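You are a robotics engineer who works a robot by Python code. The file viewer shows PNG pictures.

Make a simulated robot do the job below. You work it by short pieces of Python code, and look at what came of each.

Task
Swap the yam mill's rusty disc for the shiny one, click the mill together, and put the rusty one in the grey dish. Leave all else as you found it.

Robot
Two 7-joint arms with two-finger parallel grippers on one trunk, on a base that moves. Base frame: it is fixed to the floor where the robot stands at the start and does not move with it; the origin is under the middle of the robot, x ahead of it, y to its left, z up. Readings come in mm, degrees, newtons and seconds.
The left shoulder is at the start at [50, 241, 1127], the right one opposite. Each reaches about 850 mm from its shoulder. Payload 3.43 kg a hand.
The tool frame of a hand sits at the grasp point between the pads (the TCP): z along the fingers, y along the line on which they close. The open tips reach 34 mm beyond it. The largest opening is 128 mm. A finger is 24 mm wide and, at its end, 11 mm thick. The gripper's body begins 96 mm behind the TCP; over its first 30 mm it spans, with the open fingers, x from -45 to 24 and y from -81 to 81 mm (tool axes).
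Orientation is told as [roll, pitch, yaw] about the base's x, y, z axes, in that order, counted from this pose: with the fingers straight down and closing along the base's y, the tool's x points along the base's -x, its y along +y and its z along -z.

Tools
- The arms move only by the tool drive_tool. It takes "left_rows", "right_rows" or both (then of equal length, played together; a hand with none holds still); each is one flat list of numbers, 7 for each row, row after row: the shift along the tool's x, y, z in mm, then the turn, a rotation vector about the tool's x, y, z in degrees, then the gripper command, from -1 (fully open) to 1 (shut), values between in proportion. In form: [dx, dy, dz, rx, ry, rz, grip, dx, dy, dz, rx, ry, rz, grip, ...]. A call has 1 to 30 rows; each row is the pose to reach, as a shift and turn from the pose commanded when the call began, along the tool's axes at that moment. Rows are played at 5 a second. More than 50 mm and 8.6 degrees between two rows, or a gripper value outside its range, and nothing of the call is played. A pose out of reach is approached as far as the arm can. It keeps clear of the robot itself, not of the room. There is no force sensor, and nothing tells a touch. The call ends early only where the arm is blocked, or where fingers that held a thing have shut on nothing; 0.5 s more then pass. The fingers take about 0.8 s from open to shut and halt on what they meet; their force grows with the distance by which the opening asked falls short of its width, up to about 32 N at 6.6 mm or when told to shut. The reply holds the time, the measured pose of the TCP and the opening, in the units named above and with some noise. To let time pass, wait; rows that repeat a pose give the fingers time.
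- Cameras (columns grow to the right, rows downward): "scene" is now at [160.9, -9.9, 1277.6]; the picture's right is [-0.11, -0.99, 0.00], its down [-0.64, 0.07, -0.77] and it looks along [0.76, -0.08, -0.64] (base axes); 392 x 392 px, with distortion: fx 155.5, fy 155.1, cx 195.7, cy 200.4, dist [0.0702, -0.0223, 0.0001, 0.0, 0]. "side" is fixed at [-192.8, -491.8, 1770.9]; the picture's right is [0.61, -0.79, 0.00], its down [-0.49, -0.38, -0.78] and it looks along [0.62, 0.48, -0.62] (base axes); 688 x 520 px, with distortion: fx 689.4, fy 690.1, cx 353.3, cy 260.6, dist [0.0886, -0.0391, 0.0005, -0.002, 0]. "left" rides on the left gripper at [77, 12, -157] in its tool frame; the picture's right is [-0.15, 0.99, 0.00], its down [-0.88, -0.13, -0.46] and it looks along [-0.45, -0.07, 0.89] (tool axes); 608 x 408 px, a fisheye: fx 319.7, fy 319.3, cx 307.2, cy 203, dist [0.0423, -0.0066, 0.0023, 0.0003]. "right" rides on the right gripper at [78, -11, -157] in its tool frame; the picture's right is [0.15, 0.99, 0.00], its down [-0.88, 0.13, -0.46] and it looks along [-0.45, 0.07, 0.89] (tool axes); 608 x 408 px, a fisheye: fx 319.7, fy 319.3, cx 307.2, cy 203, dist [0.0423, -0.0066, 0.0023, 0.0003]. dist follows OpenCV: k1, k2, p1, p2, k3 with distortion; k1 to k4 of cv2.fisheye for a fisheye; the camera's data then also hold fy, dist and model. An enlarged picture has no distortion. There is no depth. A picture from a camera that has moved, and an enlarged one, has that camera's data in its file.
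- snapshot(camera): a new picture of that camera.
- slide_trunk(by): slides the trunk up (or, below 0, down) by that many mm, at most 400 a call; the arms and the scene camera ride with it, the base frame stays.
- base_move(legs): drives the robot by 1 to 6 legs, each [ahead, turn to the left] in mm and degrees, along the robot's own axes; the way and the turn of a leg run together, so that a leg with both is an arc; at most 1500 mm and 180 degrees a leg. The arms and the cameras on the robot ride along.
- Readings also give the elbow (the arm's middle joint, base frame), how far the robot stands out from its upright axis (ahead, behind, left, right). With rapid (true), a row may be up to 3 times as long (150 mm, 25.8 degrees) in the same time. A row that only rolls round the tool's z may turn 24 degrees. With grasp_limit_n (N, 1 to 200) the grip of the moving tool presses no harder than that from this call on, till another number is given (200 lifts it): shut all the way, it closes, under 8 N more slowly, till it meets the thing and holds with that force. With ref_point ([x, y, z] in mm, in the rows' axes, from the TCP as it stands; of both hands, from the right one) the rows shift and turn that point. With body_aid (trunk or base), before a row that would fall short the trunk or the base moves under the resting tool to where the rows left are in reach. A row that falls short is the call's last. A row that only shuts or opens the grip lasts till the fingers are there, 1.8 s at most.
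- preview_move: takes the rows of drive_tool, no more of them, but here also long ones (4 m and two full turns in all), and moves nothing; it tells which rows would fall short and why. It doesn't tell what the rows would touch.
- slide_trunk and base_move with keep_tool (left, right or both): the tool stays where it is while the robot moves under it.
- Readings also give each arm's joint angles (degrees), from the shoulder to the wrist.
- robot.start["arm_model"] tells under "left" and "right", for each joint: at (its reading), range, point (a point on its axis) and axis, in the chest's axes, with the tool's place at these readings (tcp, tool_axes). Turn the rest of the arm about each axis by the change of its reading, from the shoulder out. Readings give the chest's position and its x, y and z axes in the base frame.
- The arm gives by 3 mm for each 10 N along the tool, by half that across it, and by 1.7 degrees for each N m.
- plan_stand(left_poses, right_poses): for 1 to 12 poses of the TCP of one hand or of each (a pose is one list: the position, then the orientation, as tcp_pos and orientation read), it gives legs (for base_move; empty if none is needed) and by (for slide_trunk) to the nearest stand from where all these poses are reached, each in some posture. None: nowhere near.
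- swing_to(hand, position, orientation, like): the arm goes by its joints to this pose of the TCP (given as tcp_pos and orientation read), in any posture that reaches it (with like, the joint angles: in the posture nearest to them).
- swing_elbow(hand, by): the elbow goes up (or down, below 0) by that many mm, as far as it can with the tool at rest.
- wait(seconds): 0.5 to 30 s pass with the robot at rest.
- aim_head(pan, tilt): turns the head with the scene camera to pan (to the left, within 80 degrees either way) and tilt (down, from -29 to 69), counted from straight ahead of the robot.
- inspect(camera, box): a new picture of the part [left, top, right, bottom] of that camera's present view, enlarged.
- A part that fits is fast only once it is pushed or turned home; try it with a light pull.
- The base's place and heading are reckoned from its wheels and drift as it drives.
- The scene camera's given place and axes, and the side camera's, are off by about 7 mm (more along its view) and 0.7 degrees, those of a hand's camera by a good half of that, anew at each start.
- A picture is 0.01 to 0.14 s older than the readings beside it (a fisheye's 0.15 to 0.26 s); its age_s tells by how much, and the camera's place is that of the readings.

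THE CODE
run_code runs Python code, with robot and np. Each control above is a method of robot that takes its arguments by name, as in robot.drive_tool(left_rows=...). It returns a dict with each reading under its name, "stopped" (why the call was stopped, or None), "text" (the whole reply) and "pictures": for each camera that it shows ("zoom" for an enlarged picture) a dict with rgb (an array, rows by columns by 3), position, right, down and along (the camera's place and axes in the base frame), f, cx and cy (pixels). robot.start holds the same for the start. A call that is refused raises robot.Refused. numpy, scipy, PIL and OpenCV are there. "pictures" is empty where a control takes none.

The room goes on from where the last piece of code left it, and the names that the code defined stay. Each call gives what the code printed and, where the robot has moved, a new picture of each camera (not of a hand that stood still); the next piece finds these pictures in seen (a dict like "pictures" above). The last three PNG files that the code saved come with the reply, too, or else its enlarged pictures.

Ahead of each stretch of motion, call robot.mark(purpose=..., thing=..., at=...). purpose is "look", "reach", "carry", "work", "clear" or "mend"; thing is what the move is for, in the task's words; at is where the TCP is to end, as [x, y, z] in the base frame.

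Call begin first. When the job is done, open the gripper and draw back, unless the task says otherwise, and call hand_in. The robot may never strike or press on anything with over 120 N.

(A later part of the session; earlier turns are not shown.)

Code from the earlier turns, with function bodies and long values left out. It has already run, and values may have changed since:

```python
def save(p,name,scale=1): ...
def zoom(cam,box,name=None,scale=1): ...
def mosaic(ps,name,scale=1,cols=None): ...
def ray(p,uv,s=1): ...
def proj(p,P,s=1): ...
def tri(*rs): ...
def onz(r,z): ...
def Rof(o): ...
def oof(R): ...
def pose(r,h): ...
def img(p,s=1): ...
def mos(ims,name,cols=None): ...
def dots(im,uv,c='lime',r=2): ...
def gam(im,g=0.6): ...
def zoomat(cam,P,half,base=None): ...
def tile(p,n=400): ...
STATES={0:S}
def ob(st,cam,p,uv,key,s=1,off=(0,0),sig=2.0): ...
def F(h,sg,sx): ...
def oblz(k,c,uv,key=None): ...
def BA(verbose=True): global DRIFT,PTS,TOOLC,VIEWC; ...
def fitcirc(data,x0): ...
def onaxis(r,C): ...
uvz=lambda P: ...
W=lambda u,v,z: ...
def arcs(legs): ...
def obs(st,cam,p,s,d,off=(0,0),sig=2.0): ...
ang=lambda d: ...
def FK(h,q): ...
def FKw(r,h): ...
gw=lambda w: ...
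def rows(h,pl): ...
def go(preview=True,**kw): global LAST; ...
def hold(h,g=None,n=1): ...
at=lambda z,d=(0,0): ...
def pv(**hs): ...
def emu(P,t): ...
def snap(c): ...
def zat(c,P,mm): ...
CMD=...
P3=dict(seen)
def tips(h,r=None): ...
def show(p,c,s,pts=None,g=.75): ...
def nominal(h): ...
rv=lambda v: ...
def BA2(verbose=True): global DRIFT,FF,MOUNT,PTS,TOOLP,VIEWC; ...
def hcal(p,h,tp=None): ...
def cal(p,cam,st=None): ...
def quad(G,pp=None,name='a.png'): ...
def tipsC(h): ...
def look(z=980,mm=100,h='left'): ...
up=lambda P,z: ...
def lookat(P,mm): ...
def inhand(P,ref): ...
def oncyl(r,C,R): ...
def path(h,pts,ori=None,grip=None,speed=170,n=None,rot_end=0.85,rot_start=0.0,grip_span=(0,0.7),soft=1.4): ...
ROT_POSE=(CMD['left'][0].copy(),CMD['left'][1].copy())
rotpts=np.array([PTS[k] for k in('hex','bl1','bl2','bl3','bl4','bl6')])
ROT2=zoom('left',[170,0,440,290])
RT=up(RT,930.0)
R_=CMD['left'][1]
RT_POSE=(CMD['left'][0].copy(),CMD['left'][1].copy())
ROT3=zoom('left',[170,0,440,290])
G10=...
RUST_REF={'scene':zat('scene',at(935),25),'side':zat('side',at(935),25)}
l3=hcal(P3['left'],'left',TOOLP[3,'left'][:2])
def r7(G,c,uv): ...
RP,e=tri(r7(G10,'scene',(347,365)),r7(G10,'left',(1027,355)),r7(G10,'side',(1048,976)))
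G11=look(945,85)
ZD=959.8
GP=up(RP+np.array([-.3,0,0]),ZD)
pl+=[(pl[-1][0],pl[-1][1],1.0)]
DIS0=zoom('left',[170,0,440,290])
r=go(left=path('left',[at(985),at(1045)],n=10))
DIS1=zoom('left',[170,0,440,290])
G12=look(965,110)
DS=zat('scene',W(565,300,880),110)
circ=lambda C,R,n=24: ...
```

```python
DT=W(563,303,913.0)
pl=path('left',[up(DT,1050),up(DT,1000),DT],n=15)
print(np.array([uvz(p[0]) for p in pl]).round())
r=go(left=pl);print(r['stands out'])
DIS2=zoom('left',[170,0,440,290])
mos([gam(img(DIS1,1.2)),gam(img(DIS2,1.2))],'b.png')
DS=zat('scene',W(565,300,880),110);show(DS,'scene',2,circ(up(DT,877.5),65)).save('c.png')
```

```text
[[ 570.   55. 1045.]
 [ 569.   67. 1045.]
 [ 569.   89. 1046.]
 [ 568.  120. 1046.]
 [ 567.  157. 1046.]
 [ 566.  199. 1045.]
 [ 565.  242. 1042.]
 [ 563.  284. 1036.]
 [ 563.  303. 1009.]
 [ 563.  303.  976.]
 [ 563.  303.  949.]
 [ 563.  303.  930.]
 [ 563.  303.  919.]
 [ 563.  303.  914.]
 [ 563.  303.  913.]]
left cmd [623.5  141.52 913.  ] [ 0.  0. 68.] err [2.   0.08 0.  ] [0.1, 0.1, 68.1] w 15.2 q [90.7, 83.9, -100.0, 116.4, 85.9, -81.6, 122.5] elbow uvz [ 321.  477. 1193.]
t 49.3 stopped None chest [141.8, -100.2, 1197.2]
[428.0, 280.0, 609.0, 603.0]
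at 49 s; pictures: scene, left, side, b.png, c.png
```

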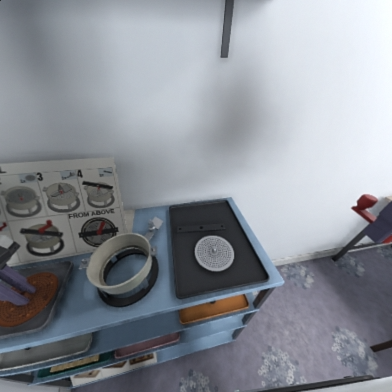

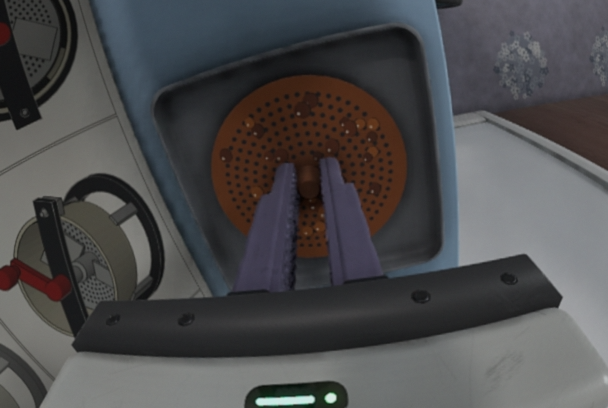

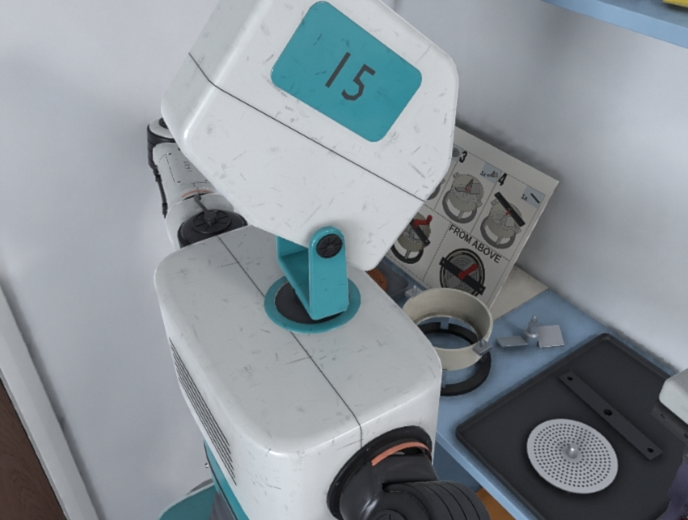

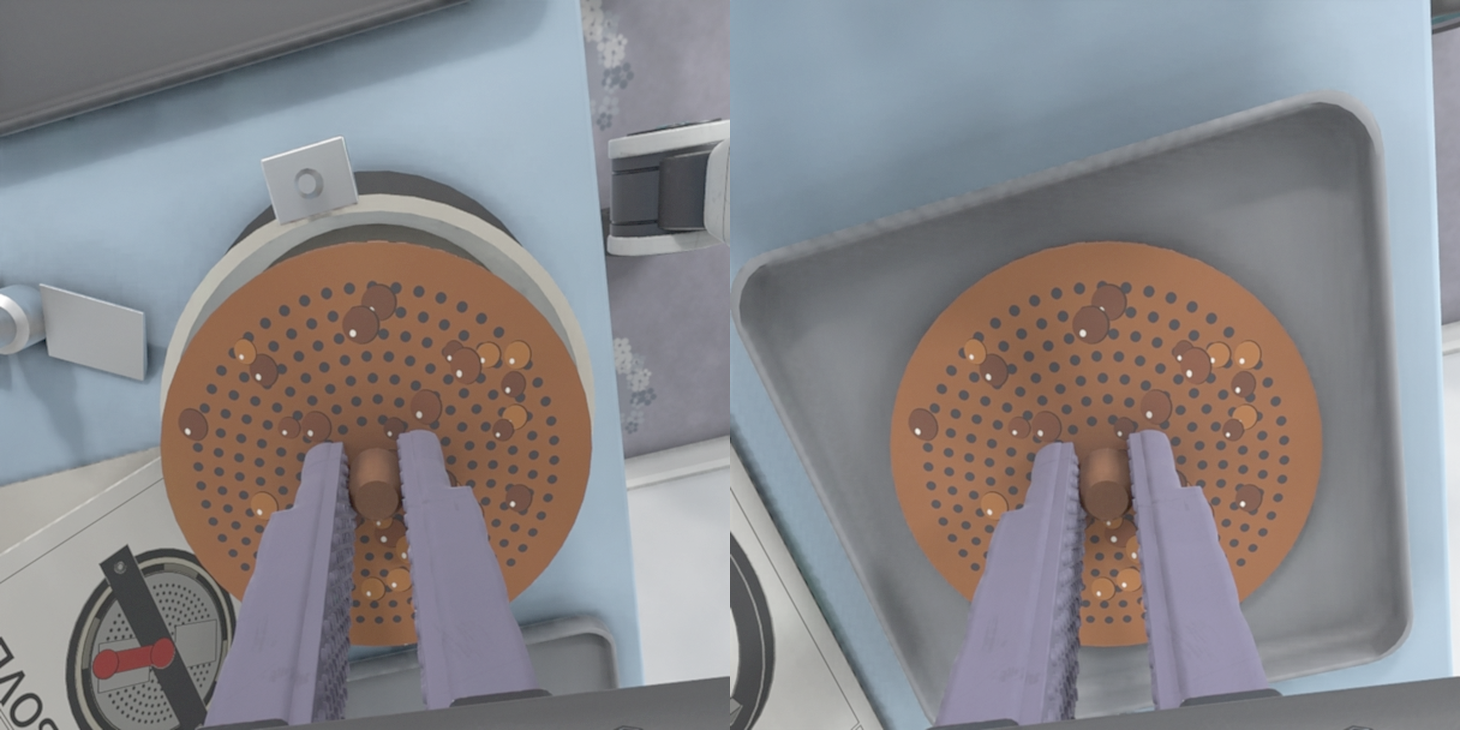

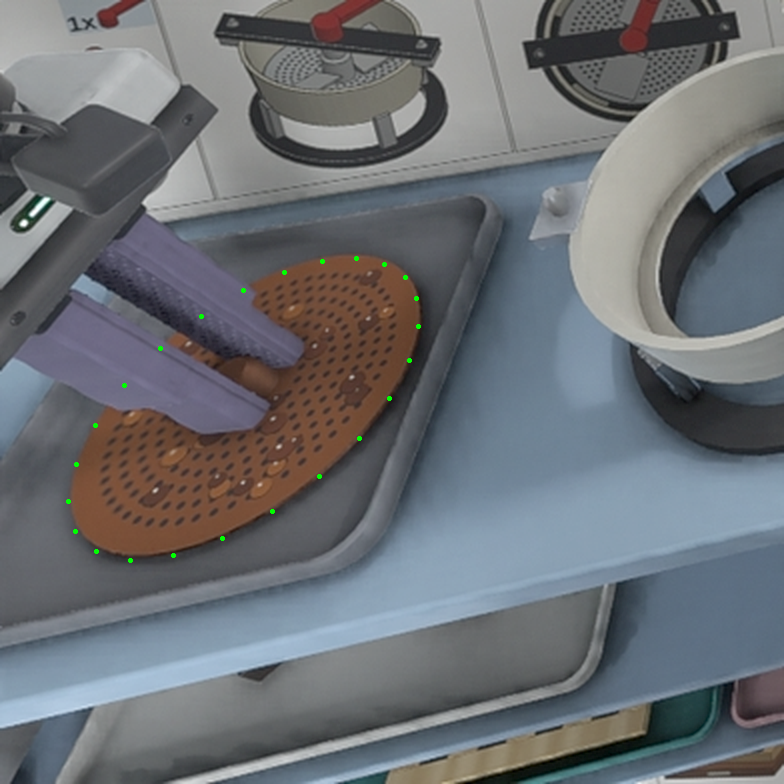

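```python
DT=up(DT,912.0);R_=CMD['left'][1]
robot.mark(purpose='clear',thing='rusty disc',at=list(up(DT,960)))
r=go(left=[(DT,R_,1.0),(DT,R_,gw(33))])
DIS3=zoom('left',[170,0,440,290])
SPIN=PTS['pin'].copy()
robot.mark(purpose='reach',thing='shiny disc',at=list(up(SPIN,921)))
pl=path('left',[up(DT,960),up(DT,1060),up(SPIN,1060),up(SPIN,990),up(SPIN,946)],n=25)
print(np.array([uvz(p[0]) for p in pl]).round())
r=go(left=pl);STATES[15]=r
G13=lookat(up(SPIN,900),75);quad(G13,np.r_[[SPIN],tipsC('left')])
mos([gam(img(DIS2,1.2)),gam(img(DIS3,1.2))],'b.png')
```

```text
left cmd [623.5  141.52 912.  ] [ 0.  0. 68.] err [ 2.2  -0.12 -1.3 ] [0.0, 0.0, 68.0] w 33.5 q [90.5, 84.1, -100.0, 116.6, 85.8, -81.5, 122.5] elbow uvz [ 321.  470. 1194.]
t 50.2 stopped None chest [141.6, -100.2, 1197.2]
[[ 563.  303.  914.]
 [ 563.  303.  921.]
 [ 563.  303.  935.]
 [ 563.  303.  957.]
 [ 563.  303.  985.]
 [ 563.  301. 1019.]
 [ 564.  268. 1040.]
 [ 566.  225. 1050.]
 [ 567.  178. 1055.]
 [ 569.  129. 1058.]
 [ 571.   78. 1060.]
 [ 572.   27. 1060.]
 [ 574.  -23. 1059.]
 [ 575.  -70. 1058.]
 [ 577. -115. 1055.]
 [ 578. -155. 1051.]
 [ 579. -191. 1043.]
 [ 580. -216. 1027.]
 [ 580. -216. 1001.]
 [ 580. -216.  980.]
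 [ 580. -216.  965.]
 [ 580. -216.  955.]
 [ 580. -216.  949.]
 [ 580. -216.  946.]
 [ 580. -216.  946.]]
Traceback (most recent call last):
  File "code38", line 10, in <module>
    r=go(left=pl);STATES[15]=r
  File "code15", line 41, in go
    r=robot.drive_tool(**a,**kw);LAST=r
Refused: row 11 steps farther than a row can; nothing moved
at 50 s; pictures: scene, left, side, 335_zoom.png
```

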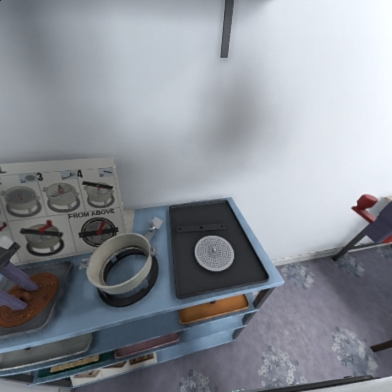

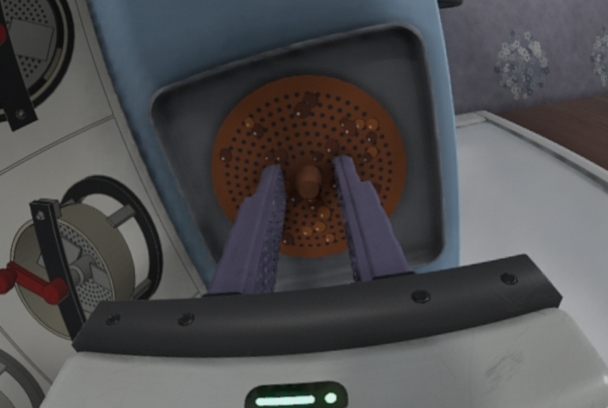

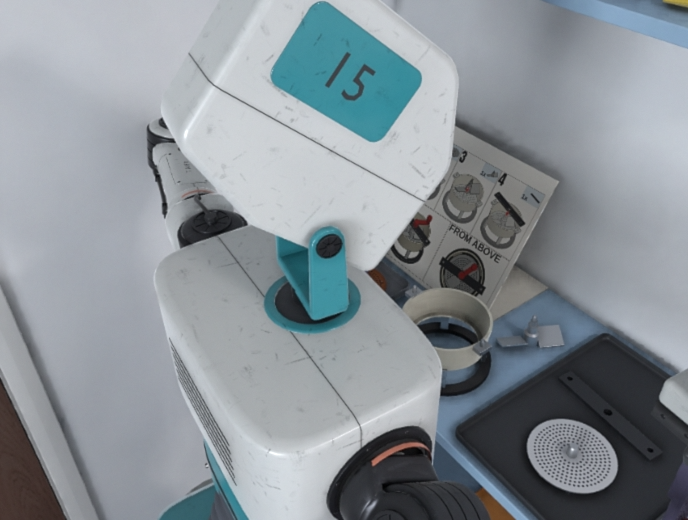

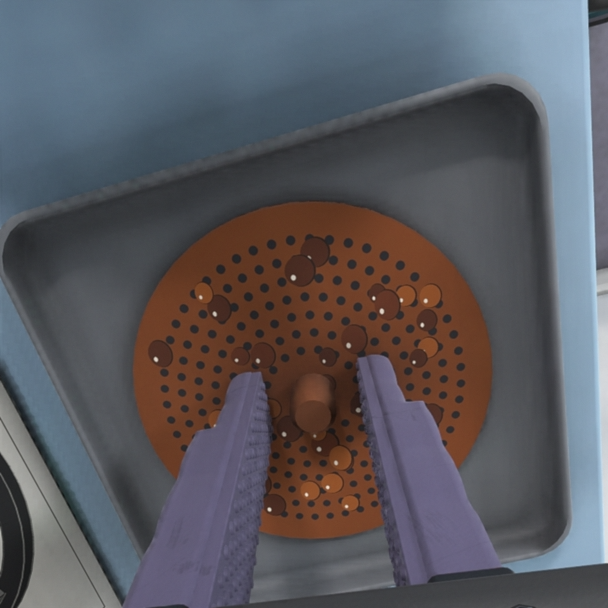

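```python
pl=path('left',[up(DT,960),up(DT,1060),up(SPIN,1060),up(SPIN,990),up(SPIN,946)],n=28)
r=go(left=pl);STATES[15]=r
G13=lookat(up(SPIN,900),75);quad(G13,np.r_[[SPIN],tipsC('left')])
```

```text
left cmd [ 501.5  -363.16  946.  ] [ 0.  0. 68.] err [ 1.1   0.96 -0.7 ] [0.0, 0.0, 68.1] w 33.5 q [94.7, -8.4, -99.1, 70.5, 97.7, -82.3, 167.7] elbow uvz [ 531.   77. 1218.]
t 56.1 stopped None chest [141.6, -100.2, 1197.4]
at 56 s; pictures: scene, left, side, a.png
```

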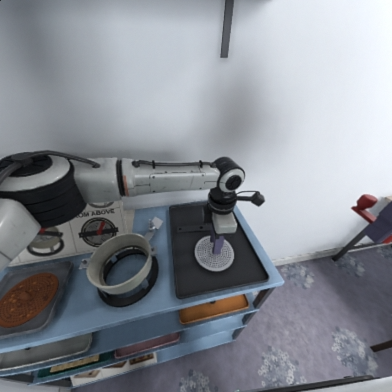

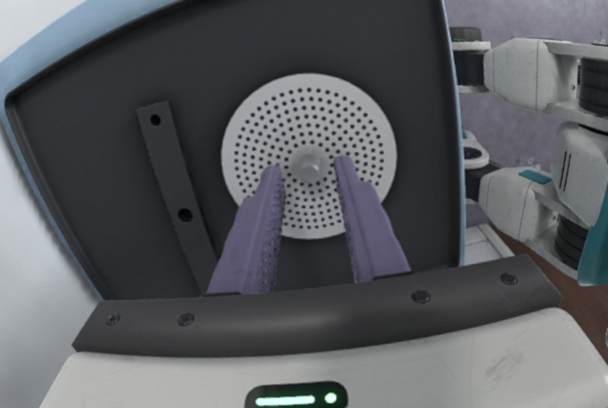

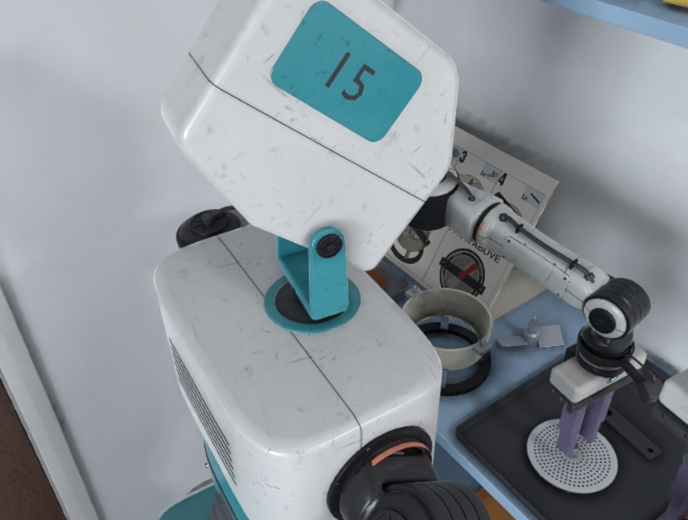

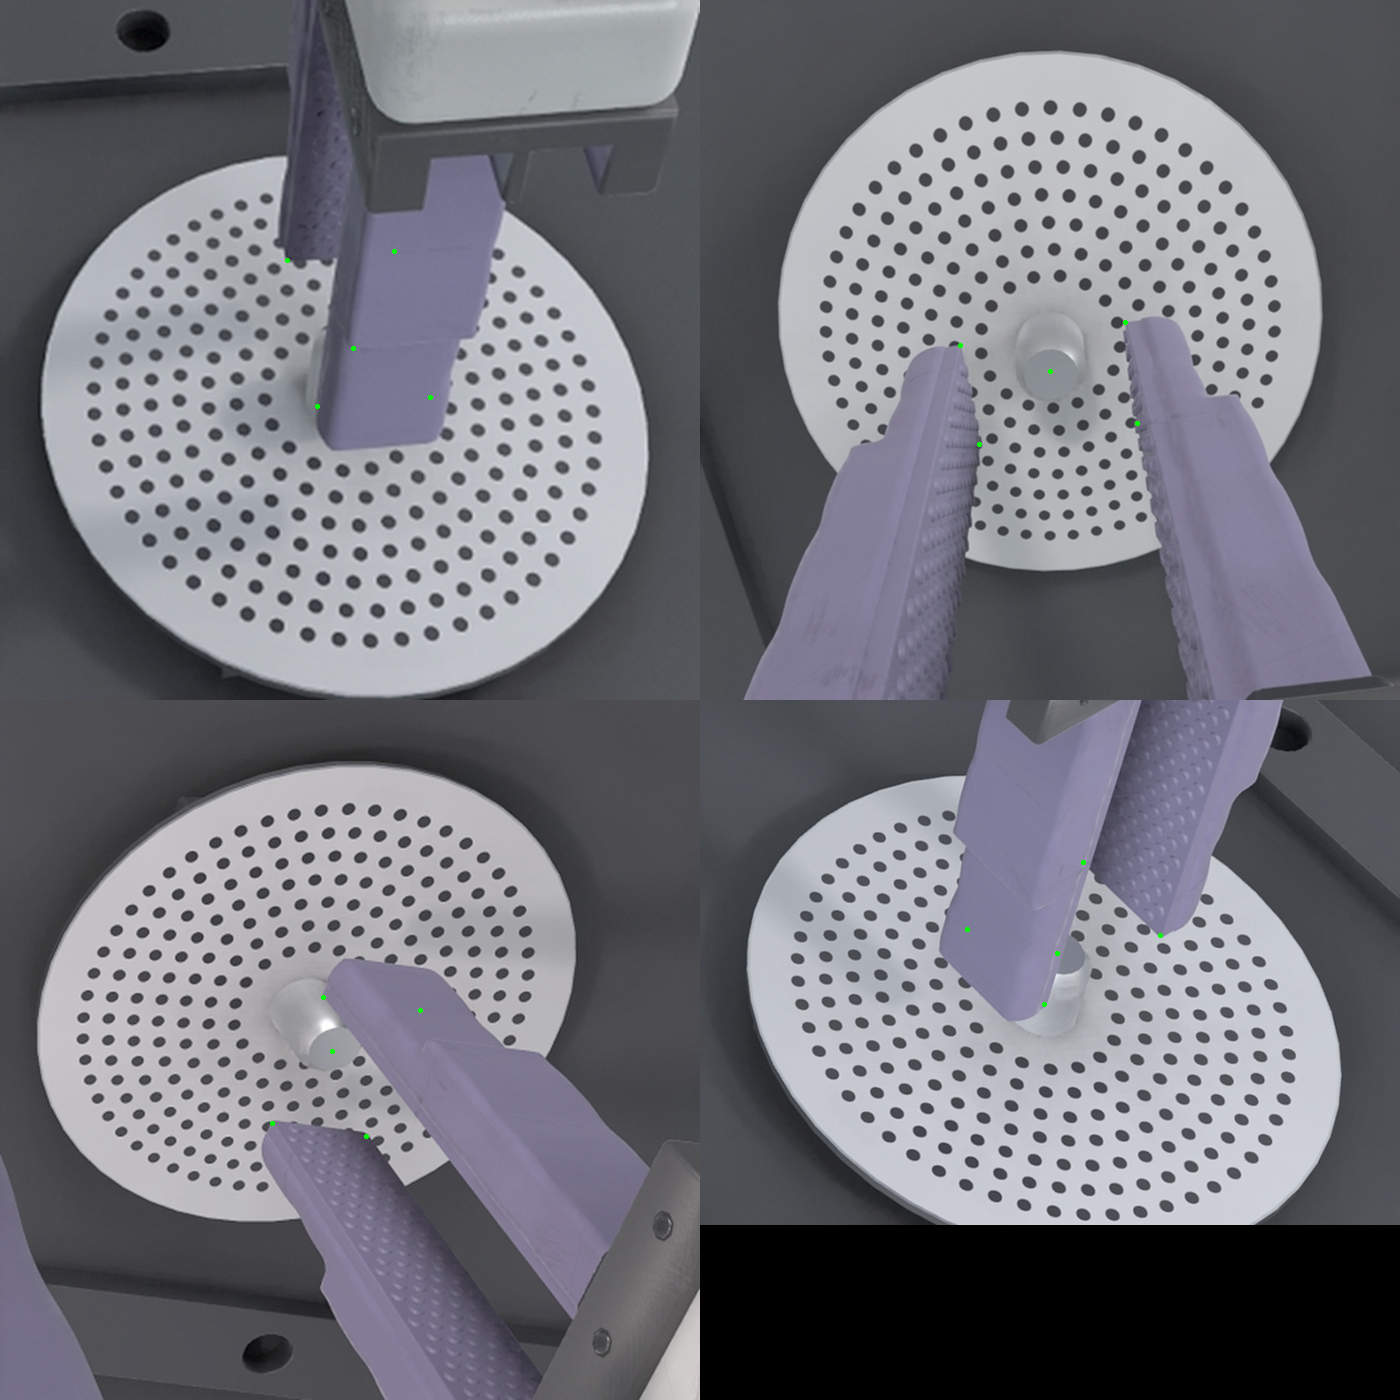

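```python
GP=up(SPIN+np.array([.2,.5,0]),920.8)
pl=path('left',[GP],grip=gw(26),n=4);pl+=[(pl[-1][0],pl[-1][1],1.0)]
r=go(left=pl)
assert 13<r['left_width']<17
robot.mark(purpose='carry',thing='shiny disc',at=list(at(960)))
pl=path('left',[up(GP,1010),up(GP,1065),at(1065),at(1040),at(1014)],n=18)
print(np.array([uvz(p[0]) for p in pl]).round())
assert all(uvz(p[0])[1]<-120 or p[0][2]>1035 or abs(uvz(p[0])[1]-52.1)<2 for p in pl)
r=go(left=pl);STATES[16]=r
DIS4=zoom('left',[170,0,440,290])
mos([gam(img(DIS1,1.2)),gam(img(DIS4,1.2))],'b.png')
G14=look(970,100);quad(G14,np.r_[[PTS['pinL'],PTS['pinR']],circ(at(978.2),64.6)])
```

```text
left cmd [ 501.7  -362.66  920.8 ] [ 0.  0. 68.] err [1.5  0.86 0.  ] [0.1, 0.0, 68.1] w 15.4 q [93.2, -8.7, -101.9, 70.3, 97.3, -79.5, 167.7] elbow uvz [ 531.   77. 1206.]
t 57.9 stopped None chest [141.6, -100.2, 1197.2]
[[ 580. -215.  923.]
 [ 580. -215.  933.]
 [ 580. -215.  950.]
 [ 580. -215.  976.]
 [ 580. -215. 1008.]
 [ 580. -213. 1045.]
 [ 579. -176. 1059.]
 [ 577. -133. 1064.]
 [ 575.  -91. 1065.]
 [ 574.  -51. 1065.]
 [ 572.  -14. 1064.]
 [ 571.   19. 1062.]
 [ 570.   45. 1058.]
 [ 570.   52. 1041.]
 [ 570.   52. 1027.]
 [ 570.   52. 1018.]
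 [ 570.   52. 1015.]
 [ 570.   52. 1014.]]
left cmd [ 562.8 -102.  1014. ] [ 0.  0. 68.] err [ 1.8 -0.6 -2. ] [0.1, 0.0, 68.1] w 15.4 q [102.4, 42.4, -94.3, 115.4, 100.1, -89.8, 162.3] elbow uvz [ 495.  341. 1247.]
t 61.8 stopped None chest [140.0, -101.6, 1195.4]
at 62 s; pictures: scene, left, side, b.png, a.png
```

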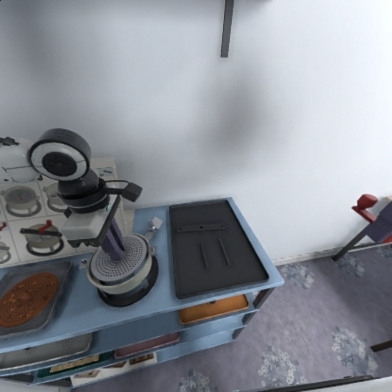

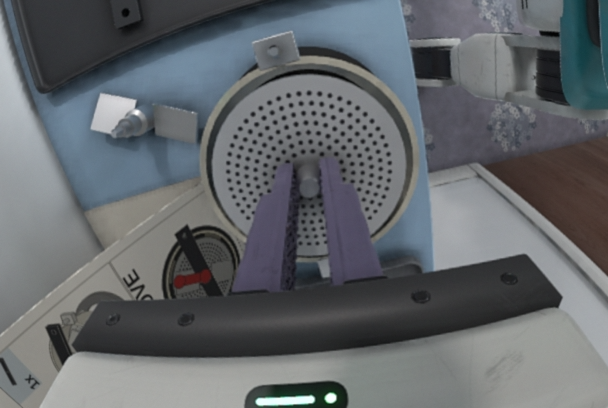

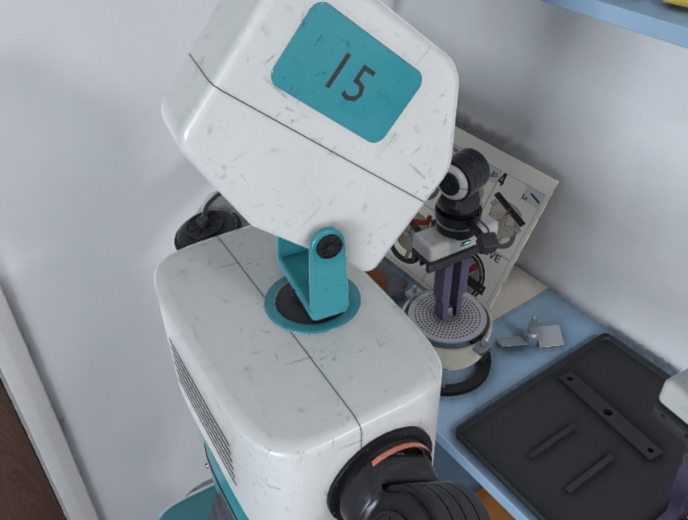

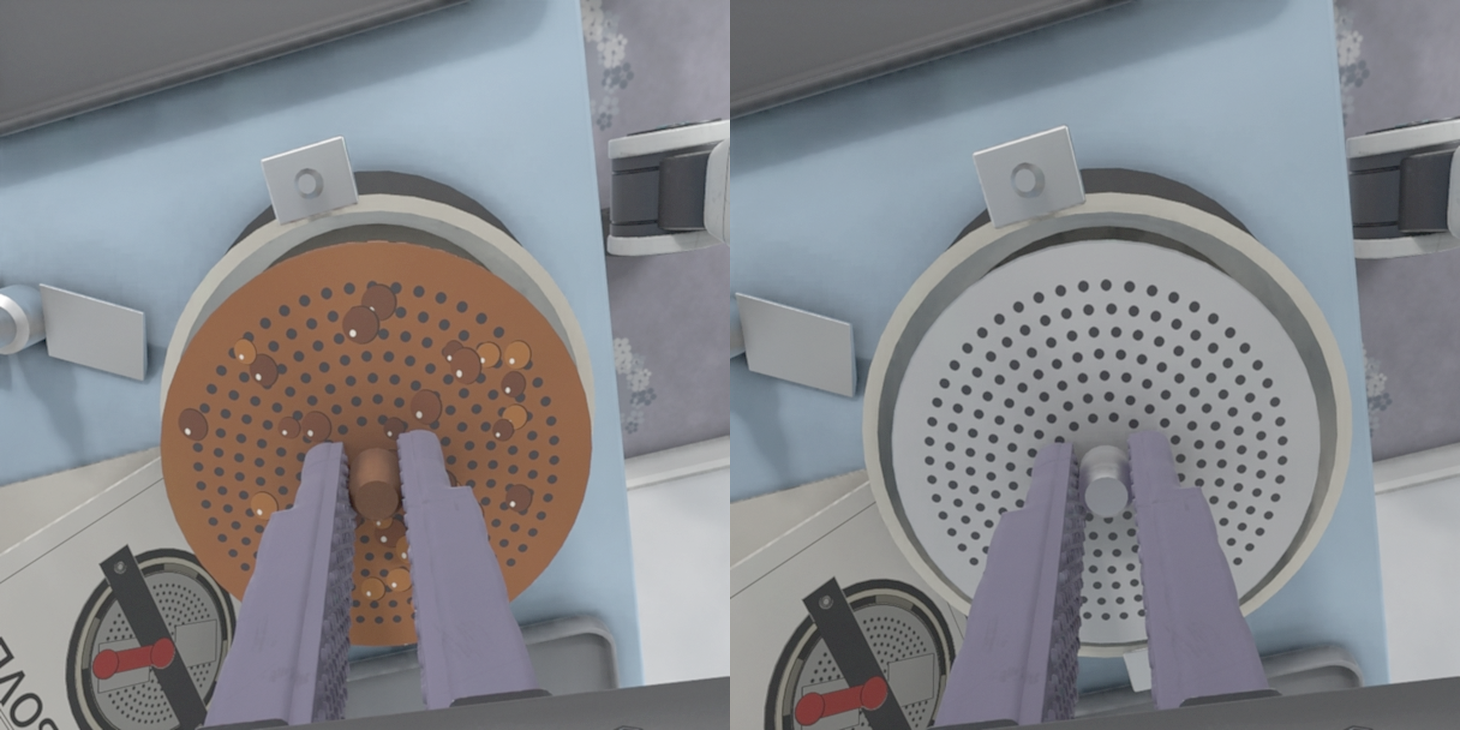

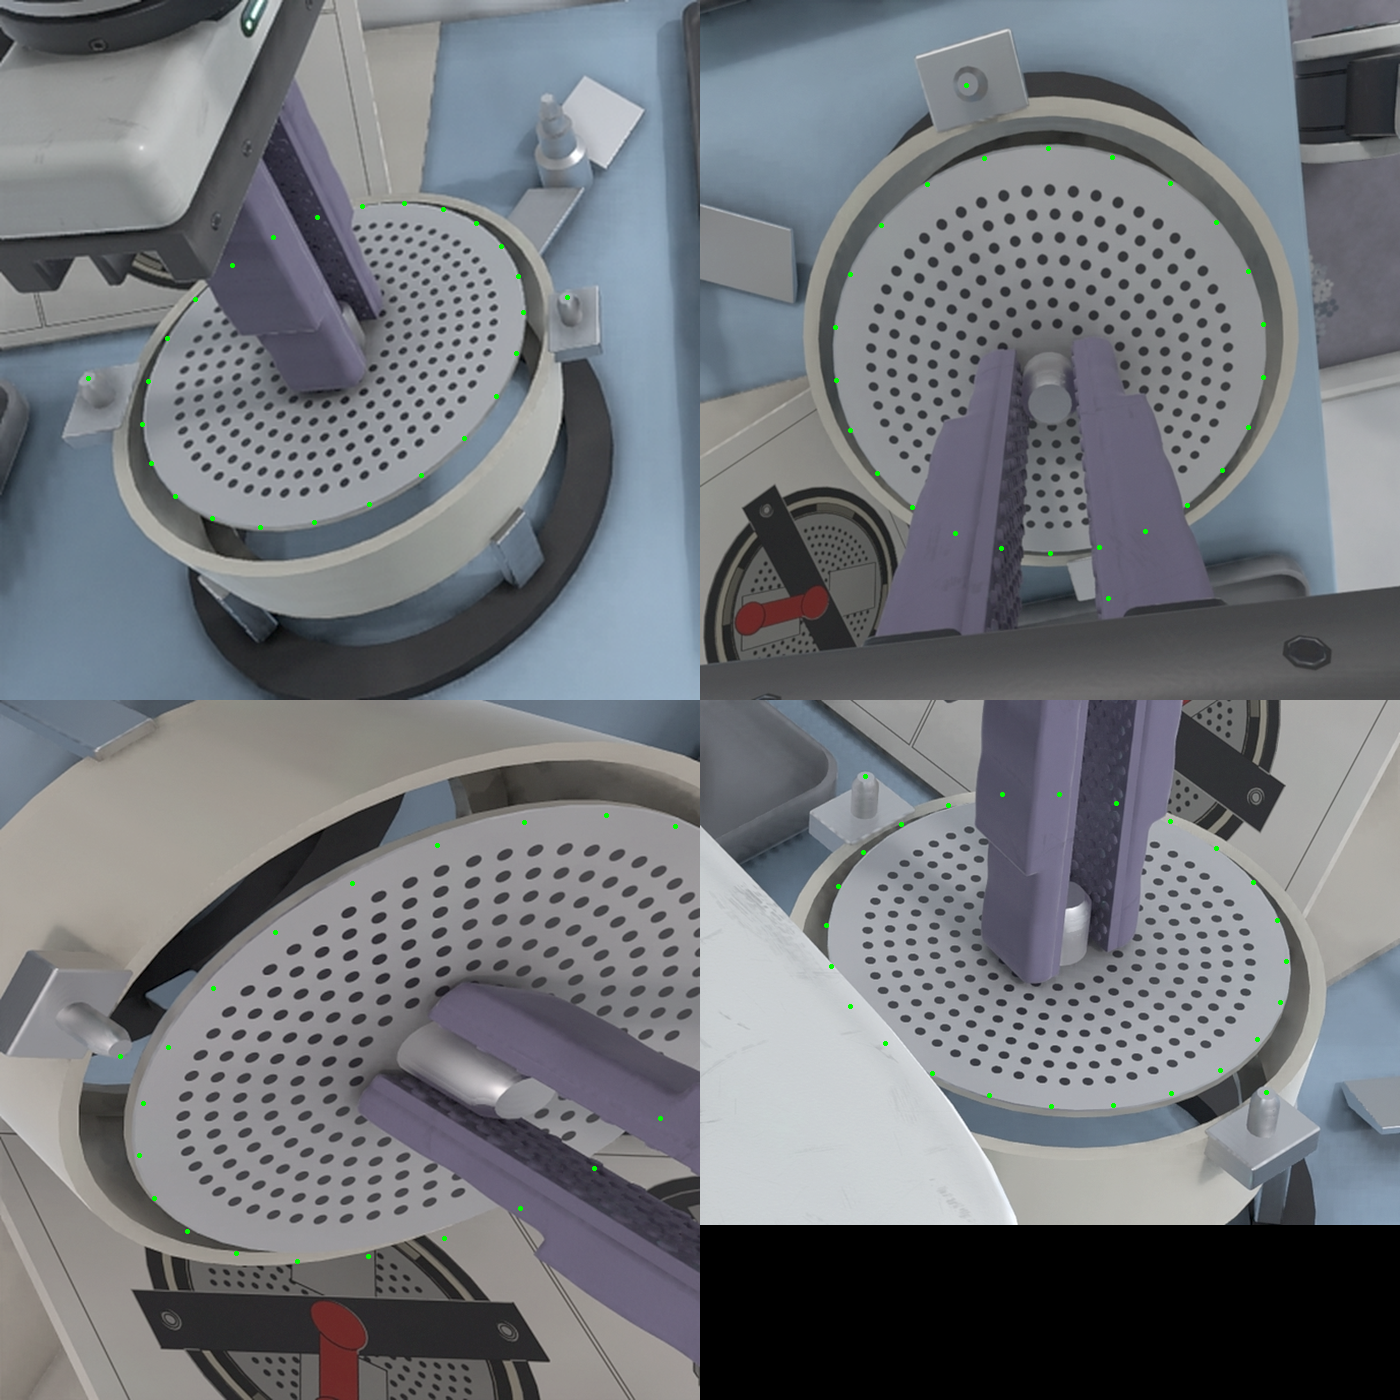

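```python
r=go(left=path('left',[at(958.6,(-.1,.2))],n=9));STATES[17]=r
DIS5=zoom('left',[170,0,440,290])
mos([gam(img(DIS0,1.2)),gam(img(DIS5,1.2))],'b.png')
G15=look(945,95);quad(G15,np.r_[[PTS['pinL'],PTS['pinR']],circ(at(924),65)])
```

```text
left cmd [ 562.7 -101.8  958.6] [ 0.  0. 68.] err [2.3 0.9 2.5] [0.0, 0.0, 68.1] w 15.4 q [97.5, 42.4, -98.6, 116.4, 93.5, -84.4, 163.0] elbow uvz [ 496.  343. 1227.]
t 63.9 stopped None chest [140.6, -100.8, 1197.6]
at 64 s; pictures: scene, left, side, b.png, a.png
```

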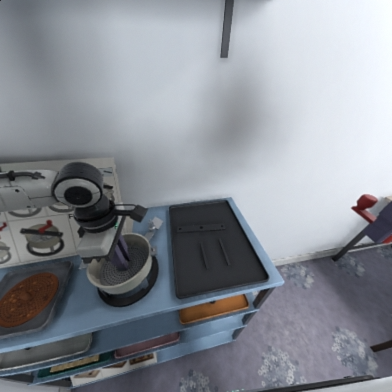

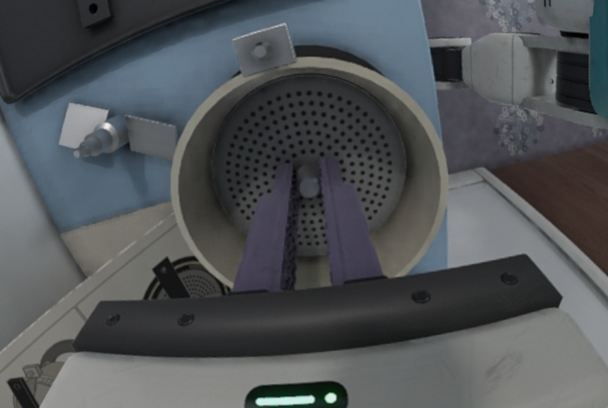

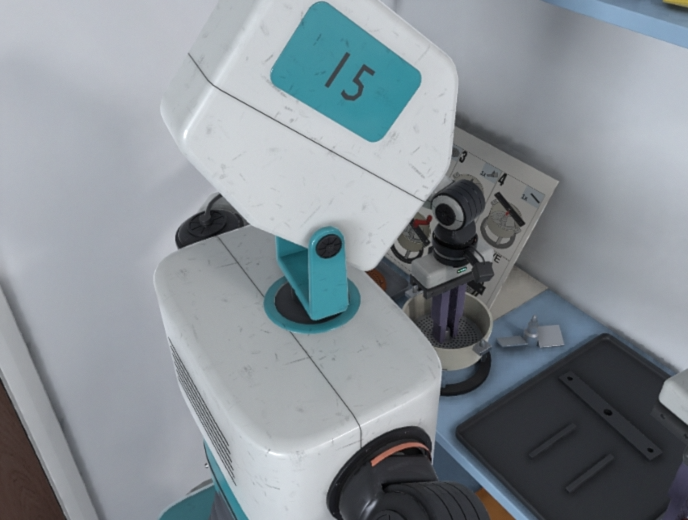

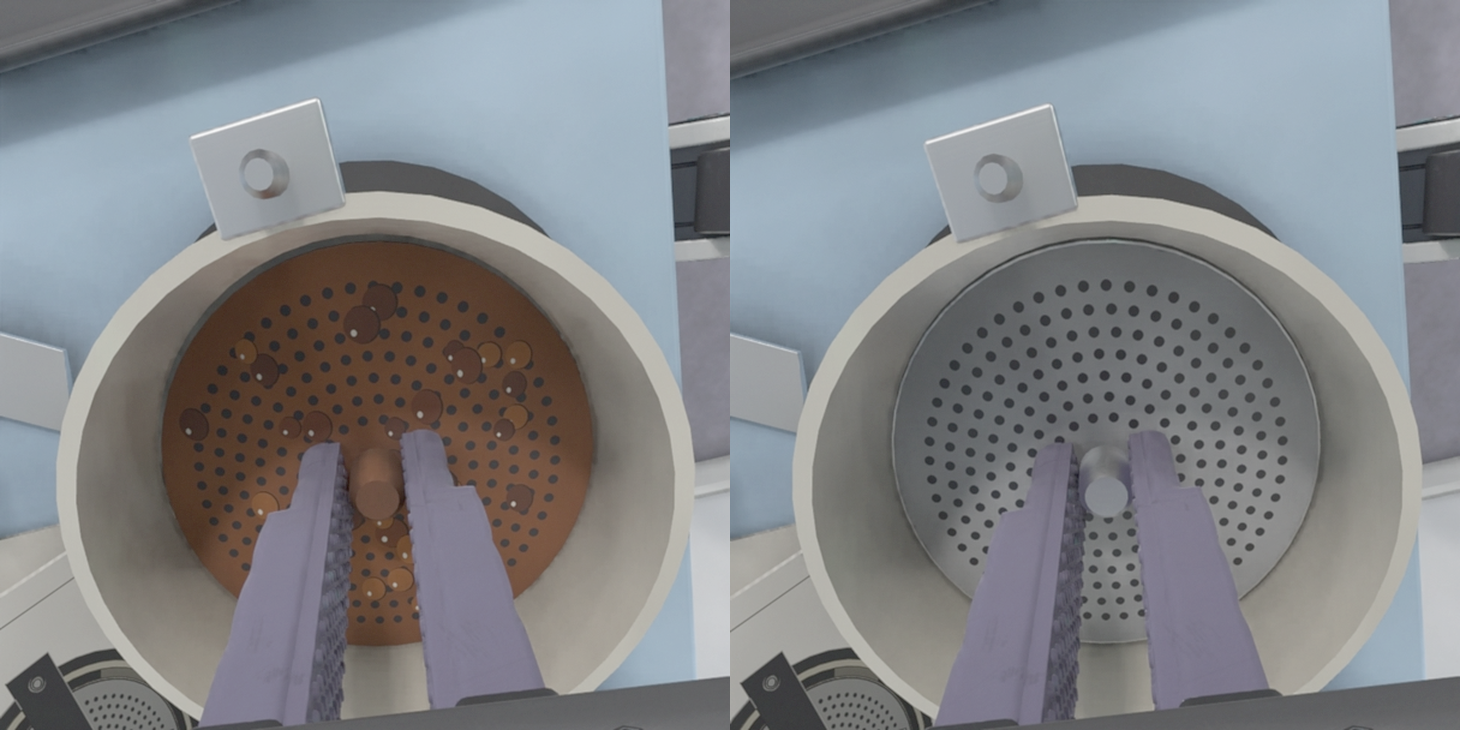

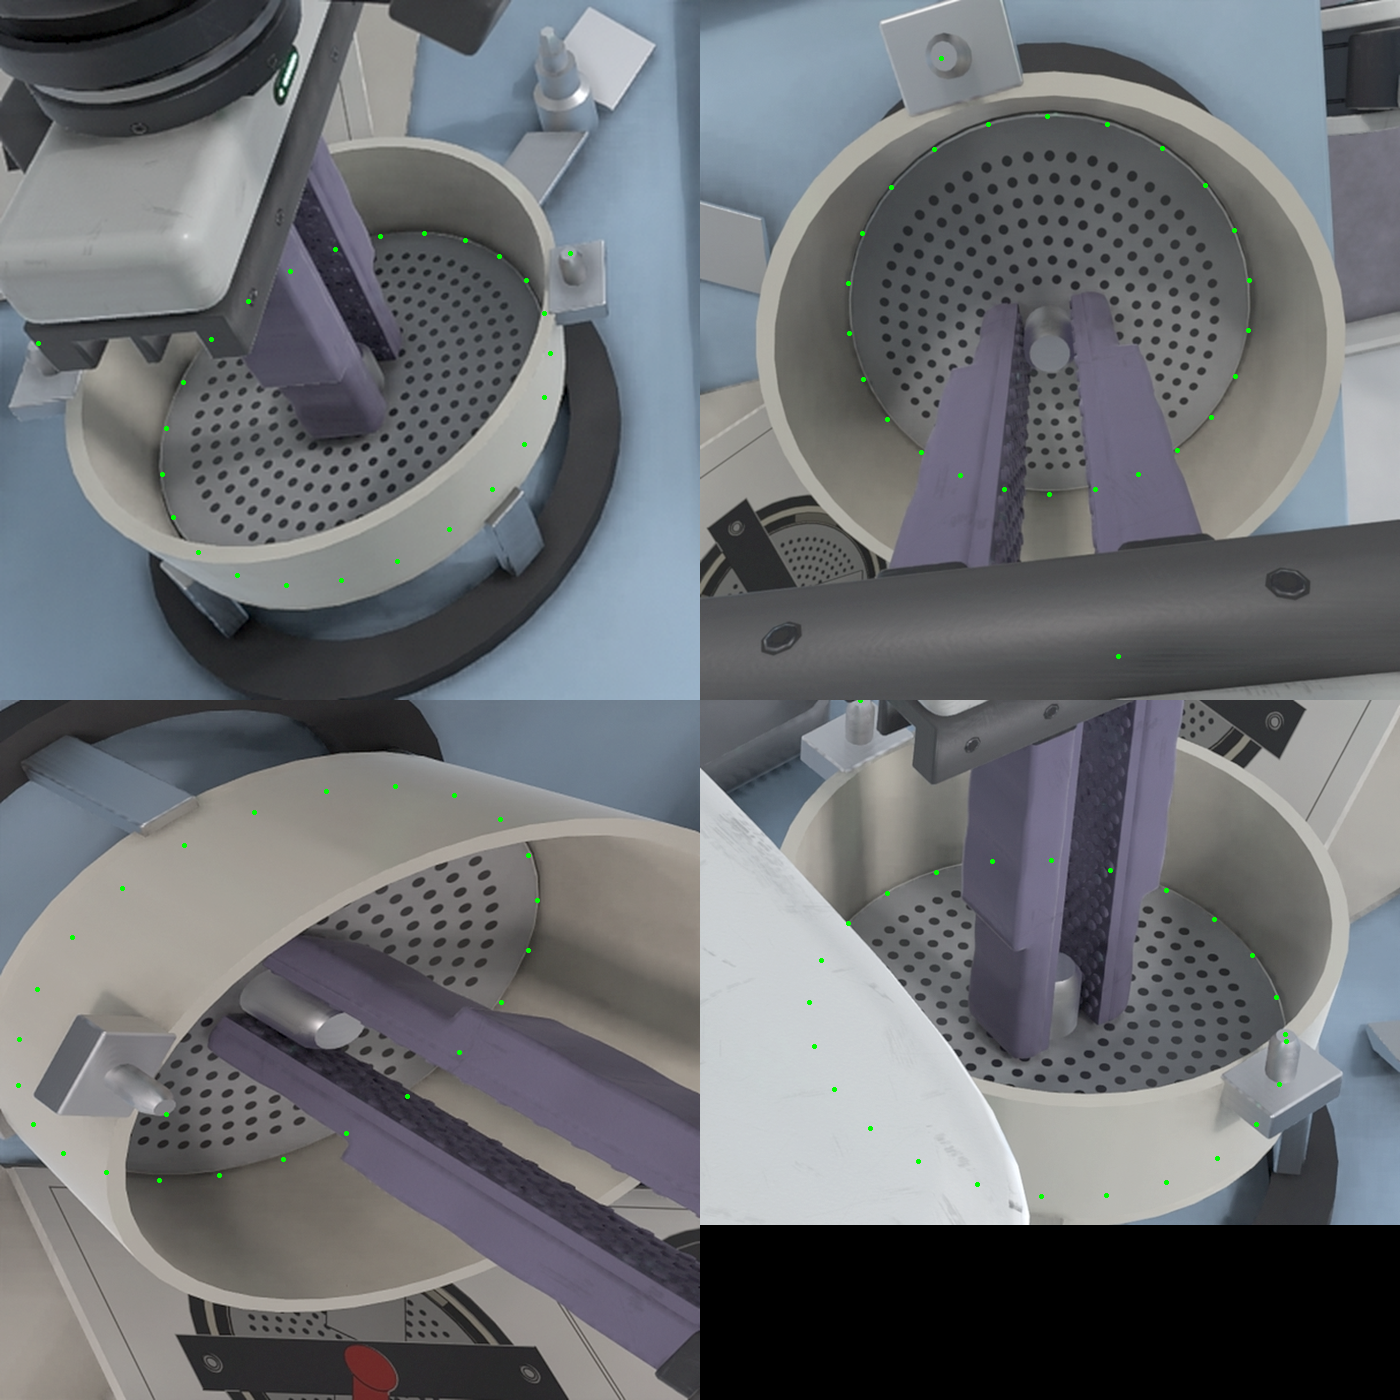

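```python
robot.mark(purpose='work',thing='shiny disc',at=list(at(957)))
R_=CMD['left'][1];d=(-.1,.2)
r=go(left=[(at(957.3,d),R_,1.),(at(956.3,d),R_,1.)])
DIS6=zoom('left',[170,0,440,290])
robot.mark(purpose='clear',thing='shiny disc',at=list(at(1040)))
r=go(left=[(at(960.5,d),R_,1.),(at(960.5,d),R_,gw(36))])
DIS7=zoom('left',[170,0,440,290])
mos([gam(img(DIS0,1.2)),gam(img(DIS5,1.2)),gam(img(DIS6,1.2)),gam(img(DIS7,1.2))],'b.png',2)
```

```text
left cmd [ 562.7 -101.8  956.3] [ 0.  0. 68.] err [2.3 0.9 4.8] [0.0, 0.0, 68.1] w 15.4 q [97.5, 42.4, -98.6, 116.3, 93.5, -84.4, 163.0] elbow uvz [ 496.  343. 1227.]
t 64.4 stopped None chest [140.3, -100.6, 1197.6]
left cmd [ 562.7 -101.8  960.5] [ 0.  0. 68.] err [ 1.4 -0.4 -0.5] [0.0, 0.0, 68.0] w 36.1 q [97.4, 42.3, -98.6, 116.4, 93.3, -84.3, 163.2] elbow uvz [ 499.  343. 1225.]
t 65.3 stopped None chest [140.9, -101.0, 1197.4]
at 65 s; pictures: scene, left, side, b.png
```

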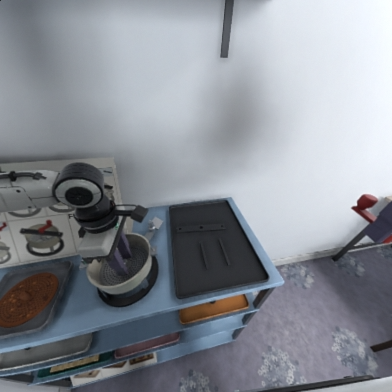

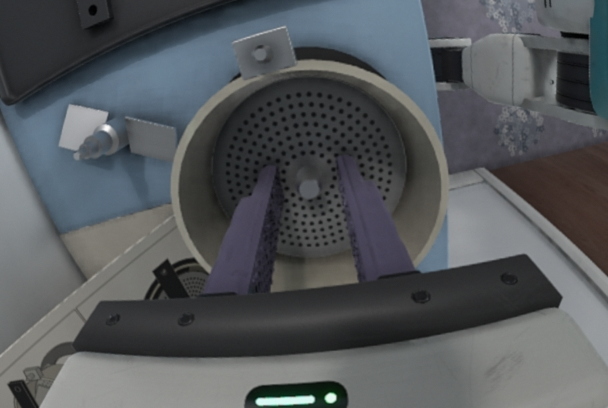

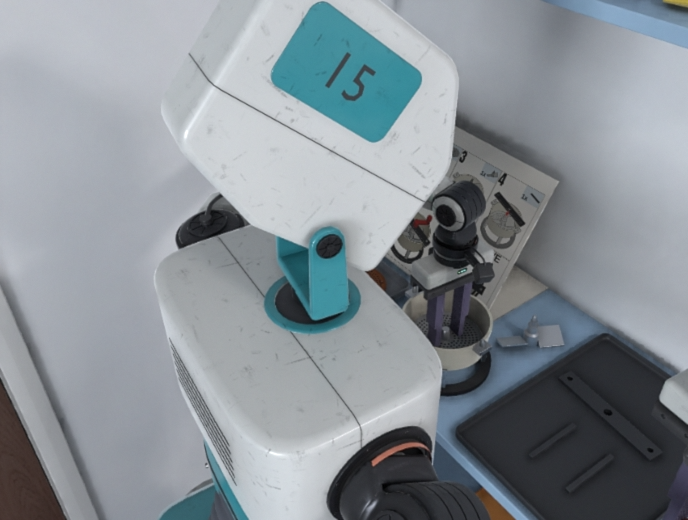

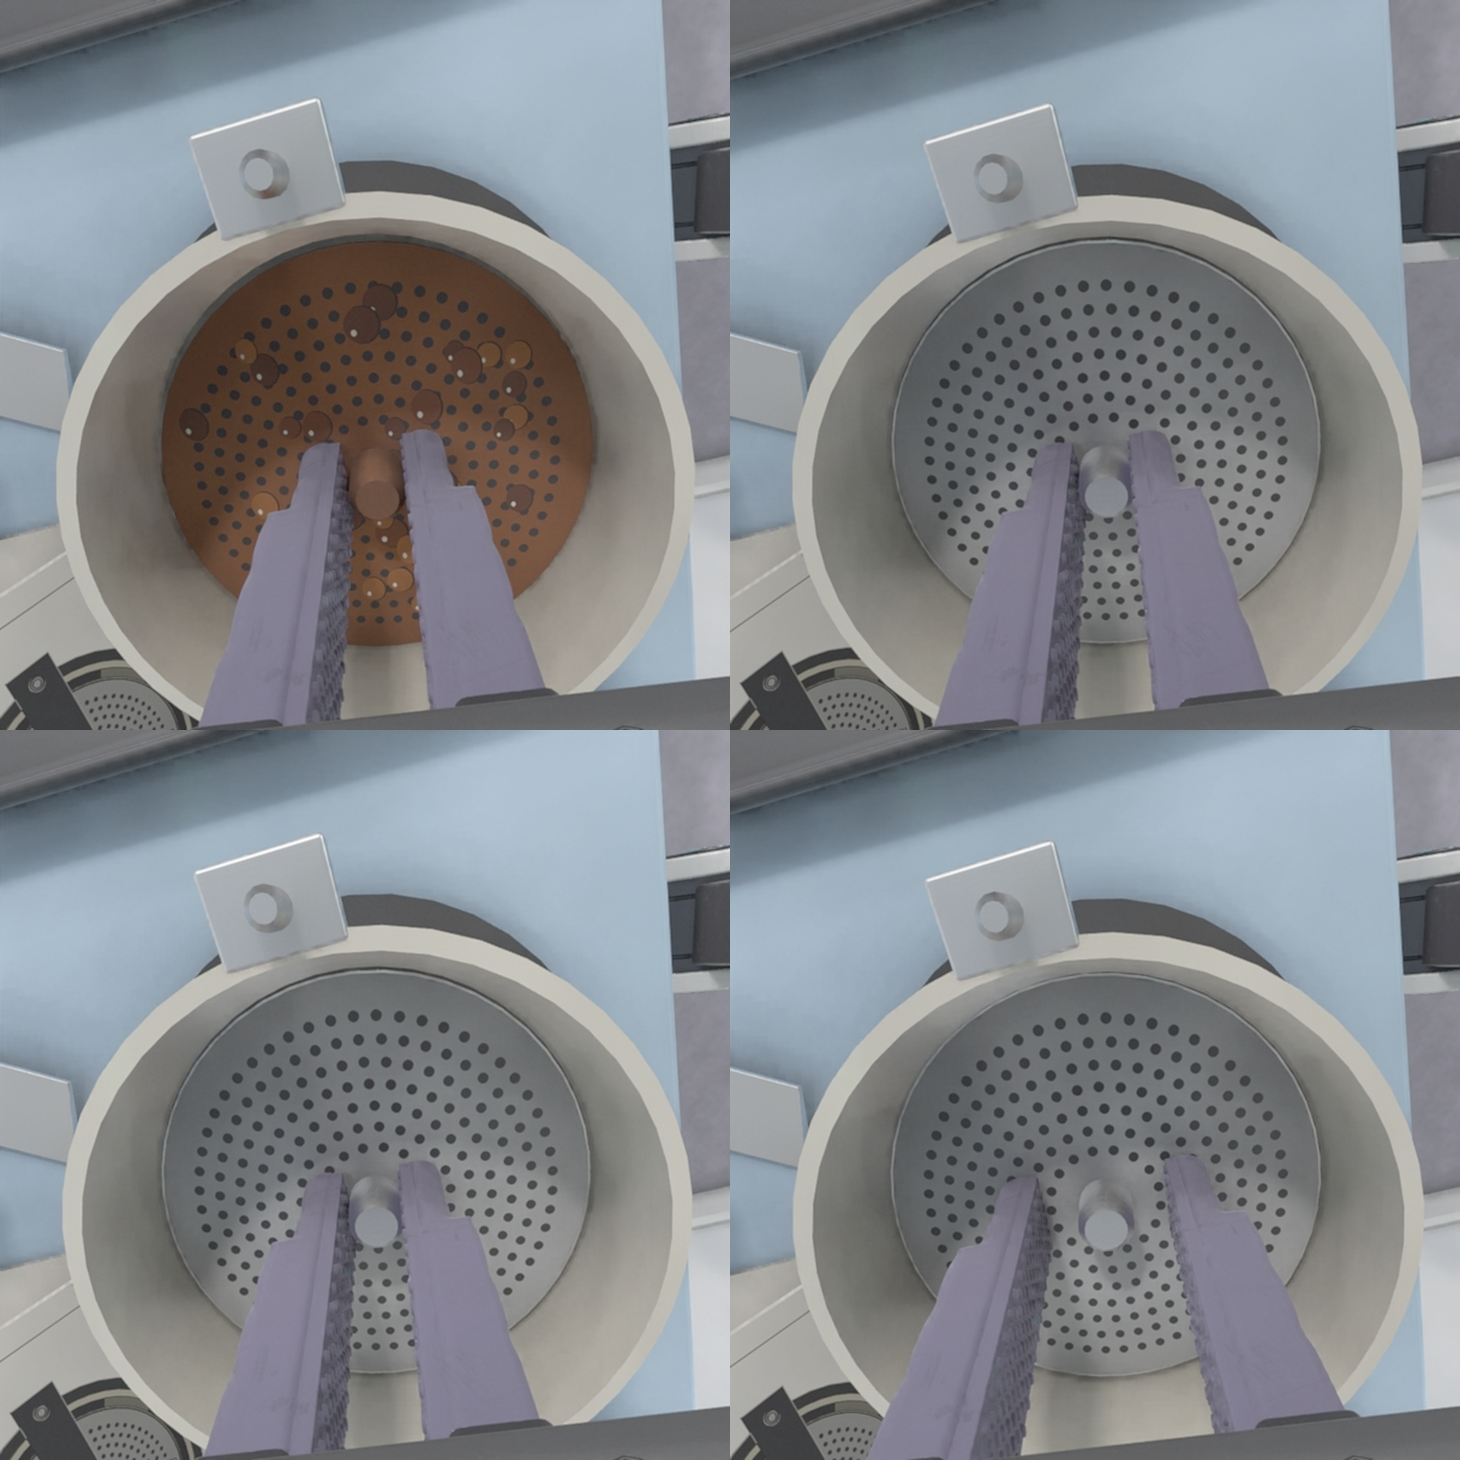

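```python
robot.mark(purpose='reach',thing='yam mill rotor',at=list(RT))
pl=path('left',[at(1010),at(1060),up(RT,1060),up(RT,1010),up(RT,975)],n=14)
print(np.array([uvz(p[0]) for p in pl]).round())
r=go(left=pl);STATES[18]=r
rp=(rotpts-ROT_POSE[0])+RT_POSE[0]
G16=lookat(up(RT,910),70);quad(G16,np.r_[rp,tipsC('left')])
SH_REF={'scene':zat('scene',at(935),25),'side':zat('side',at(935),25)}
G17={'side':zat('side',at(950),75)}
mos([show(p,c,600/p['rgb'].shape[1],[at(943.5)]) for D in(RUST_REF,SH_REF) for c,p in D.items()],'b.png',2)
mos([show(G10['side'],'side',1.4),show(G17['side'],'side',1.4)],'c.png',1)
```

```text
[[ 569.   52.  964.]
 [ 569.   52.  976.]
 [ 570.   52.  998.]
 [ 570.   52. 1028.]
 [ 589.   44. 1054.]
 [ 625.   28. 1059.]
 [ 661.   12. 1060.]
 [ 696.   -4. 1056.]
 [ 721.  -15. 1040.]
 [ 722.  -15. 1013.]
 [ 722.  -15.  993.]
 [ 722.  -15.  981.]
 [ 722.  -15.  976.]
 [ 722.  -15.  975.]]
left cmd [ 691.73 -207.4   975.  ] [ 0.  0. 68.] err [1.87 1.5  0.7 ] [0.1, 0.0, 68.0] w 36.1 q [95.1, 19.2, -96.0, 70.4, 96.0, -87.6, 140.4] elbow uvz [ 539.  224. 1222.]
t 68.3 stopped None chest [138.9, -101.4, 1198.1]
at 68 s; pictures: scene, left, side, a.png, b.png, c.png
```

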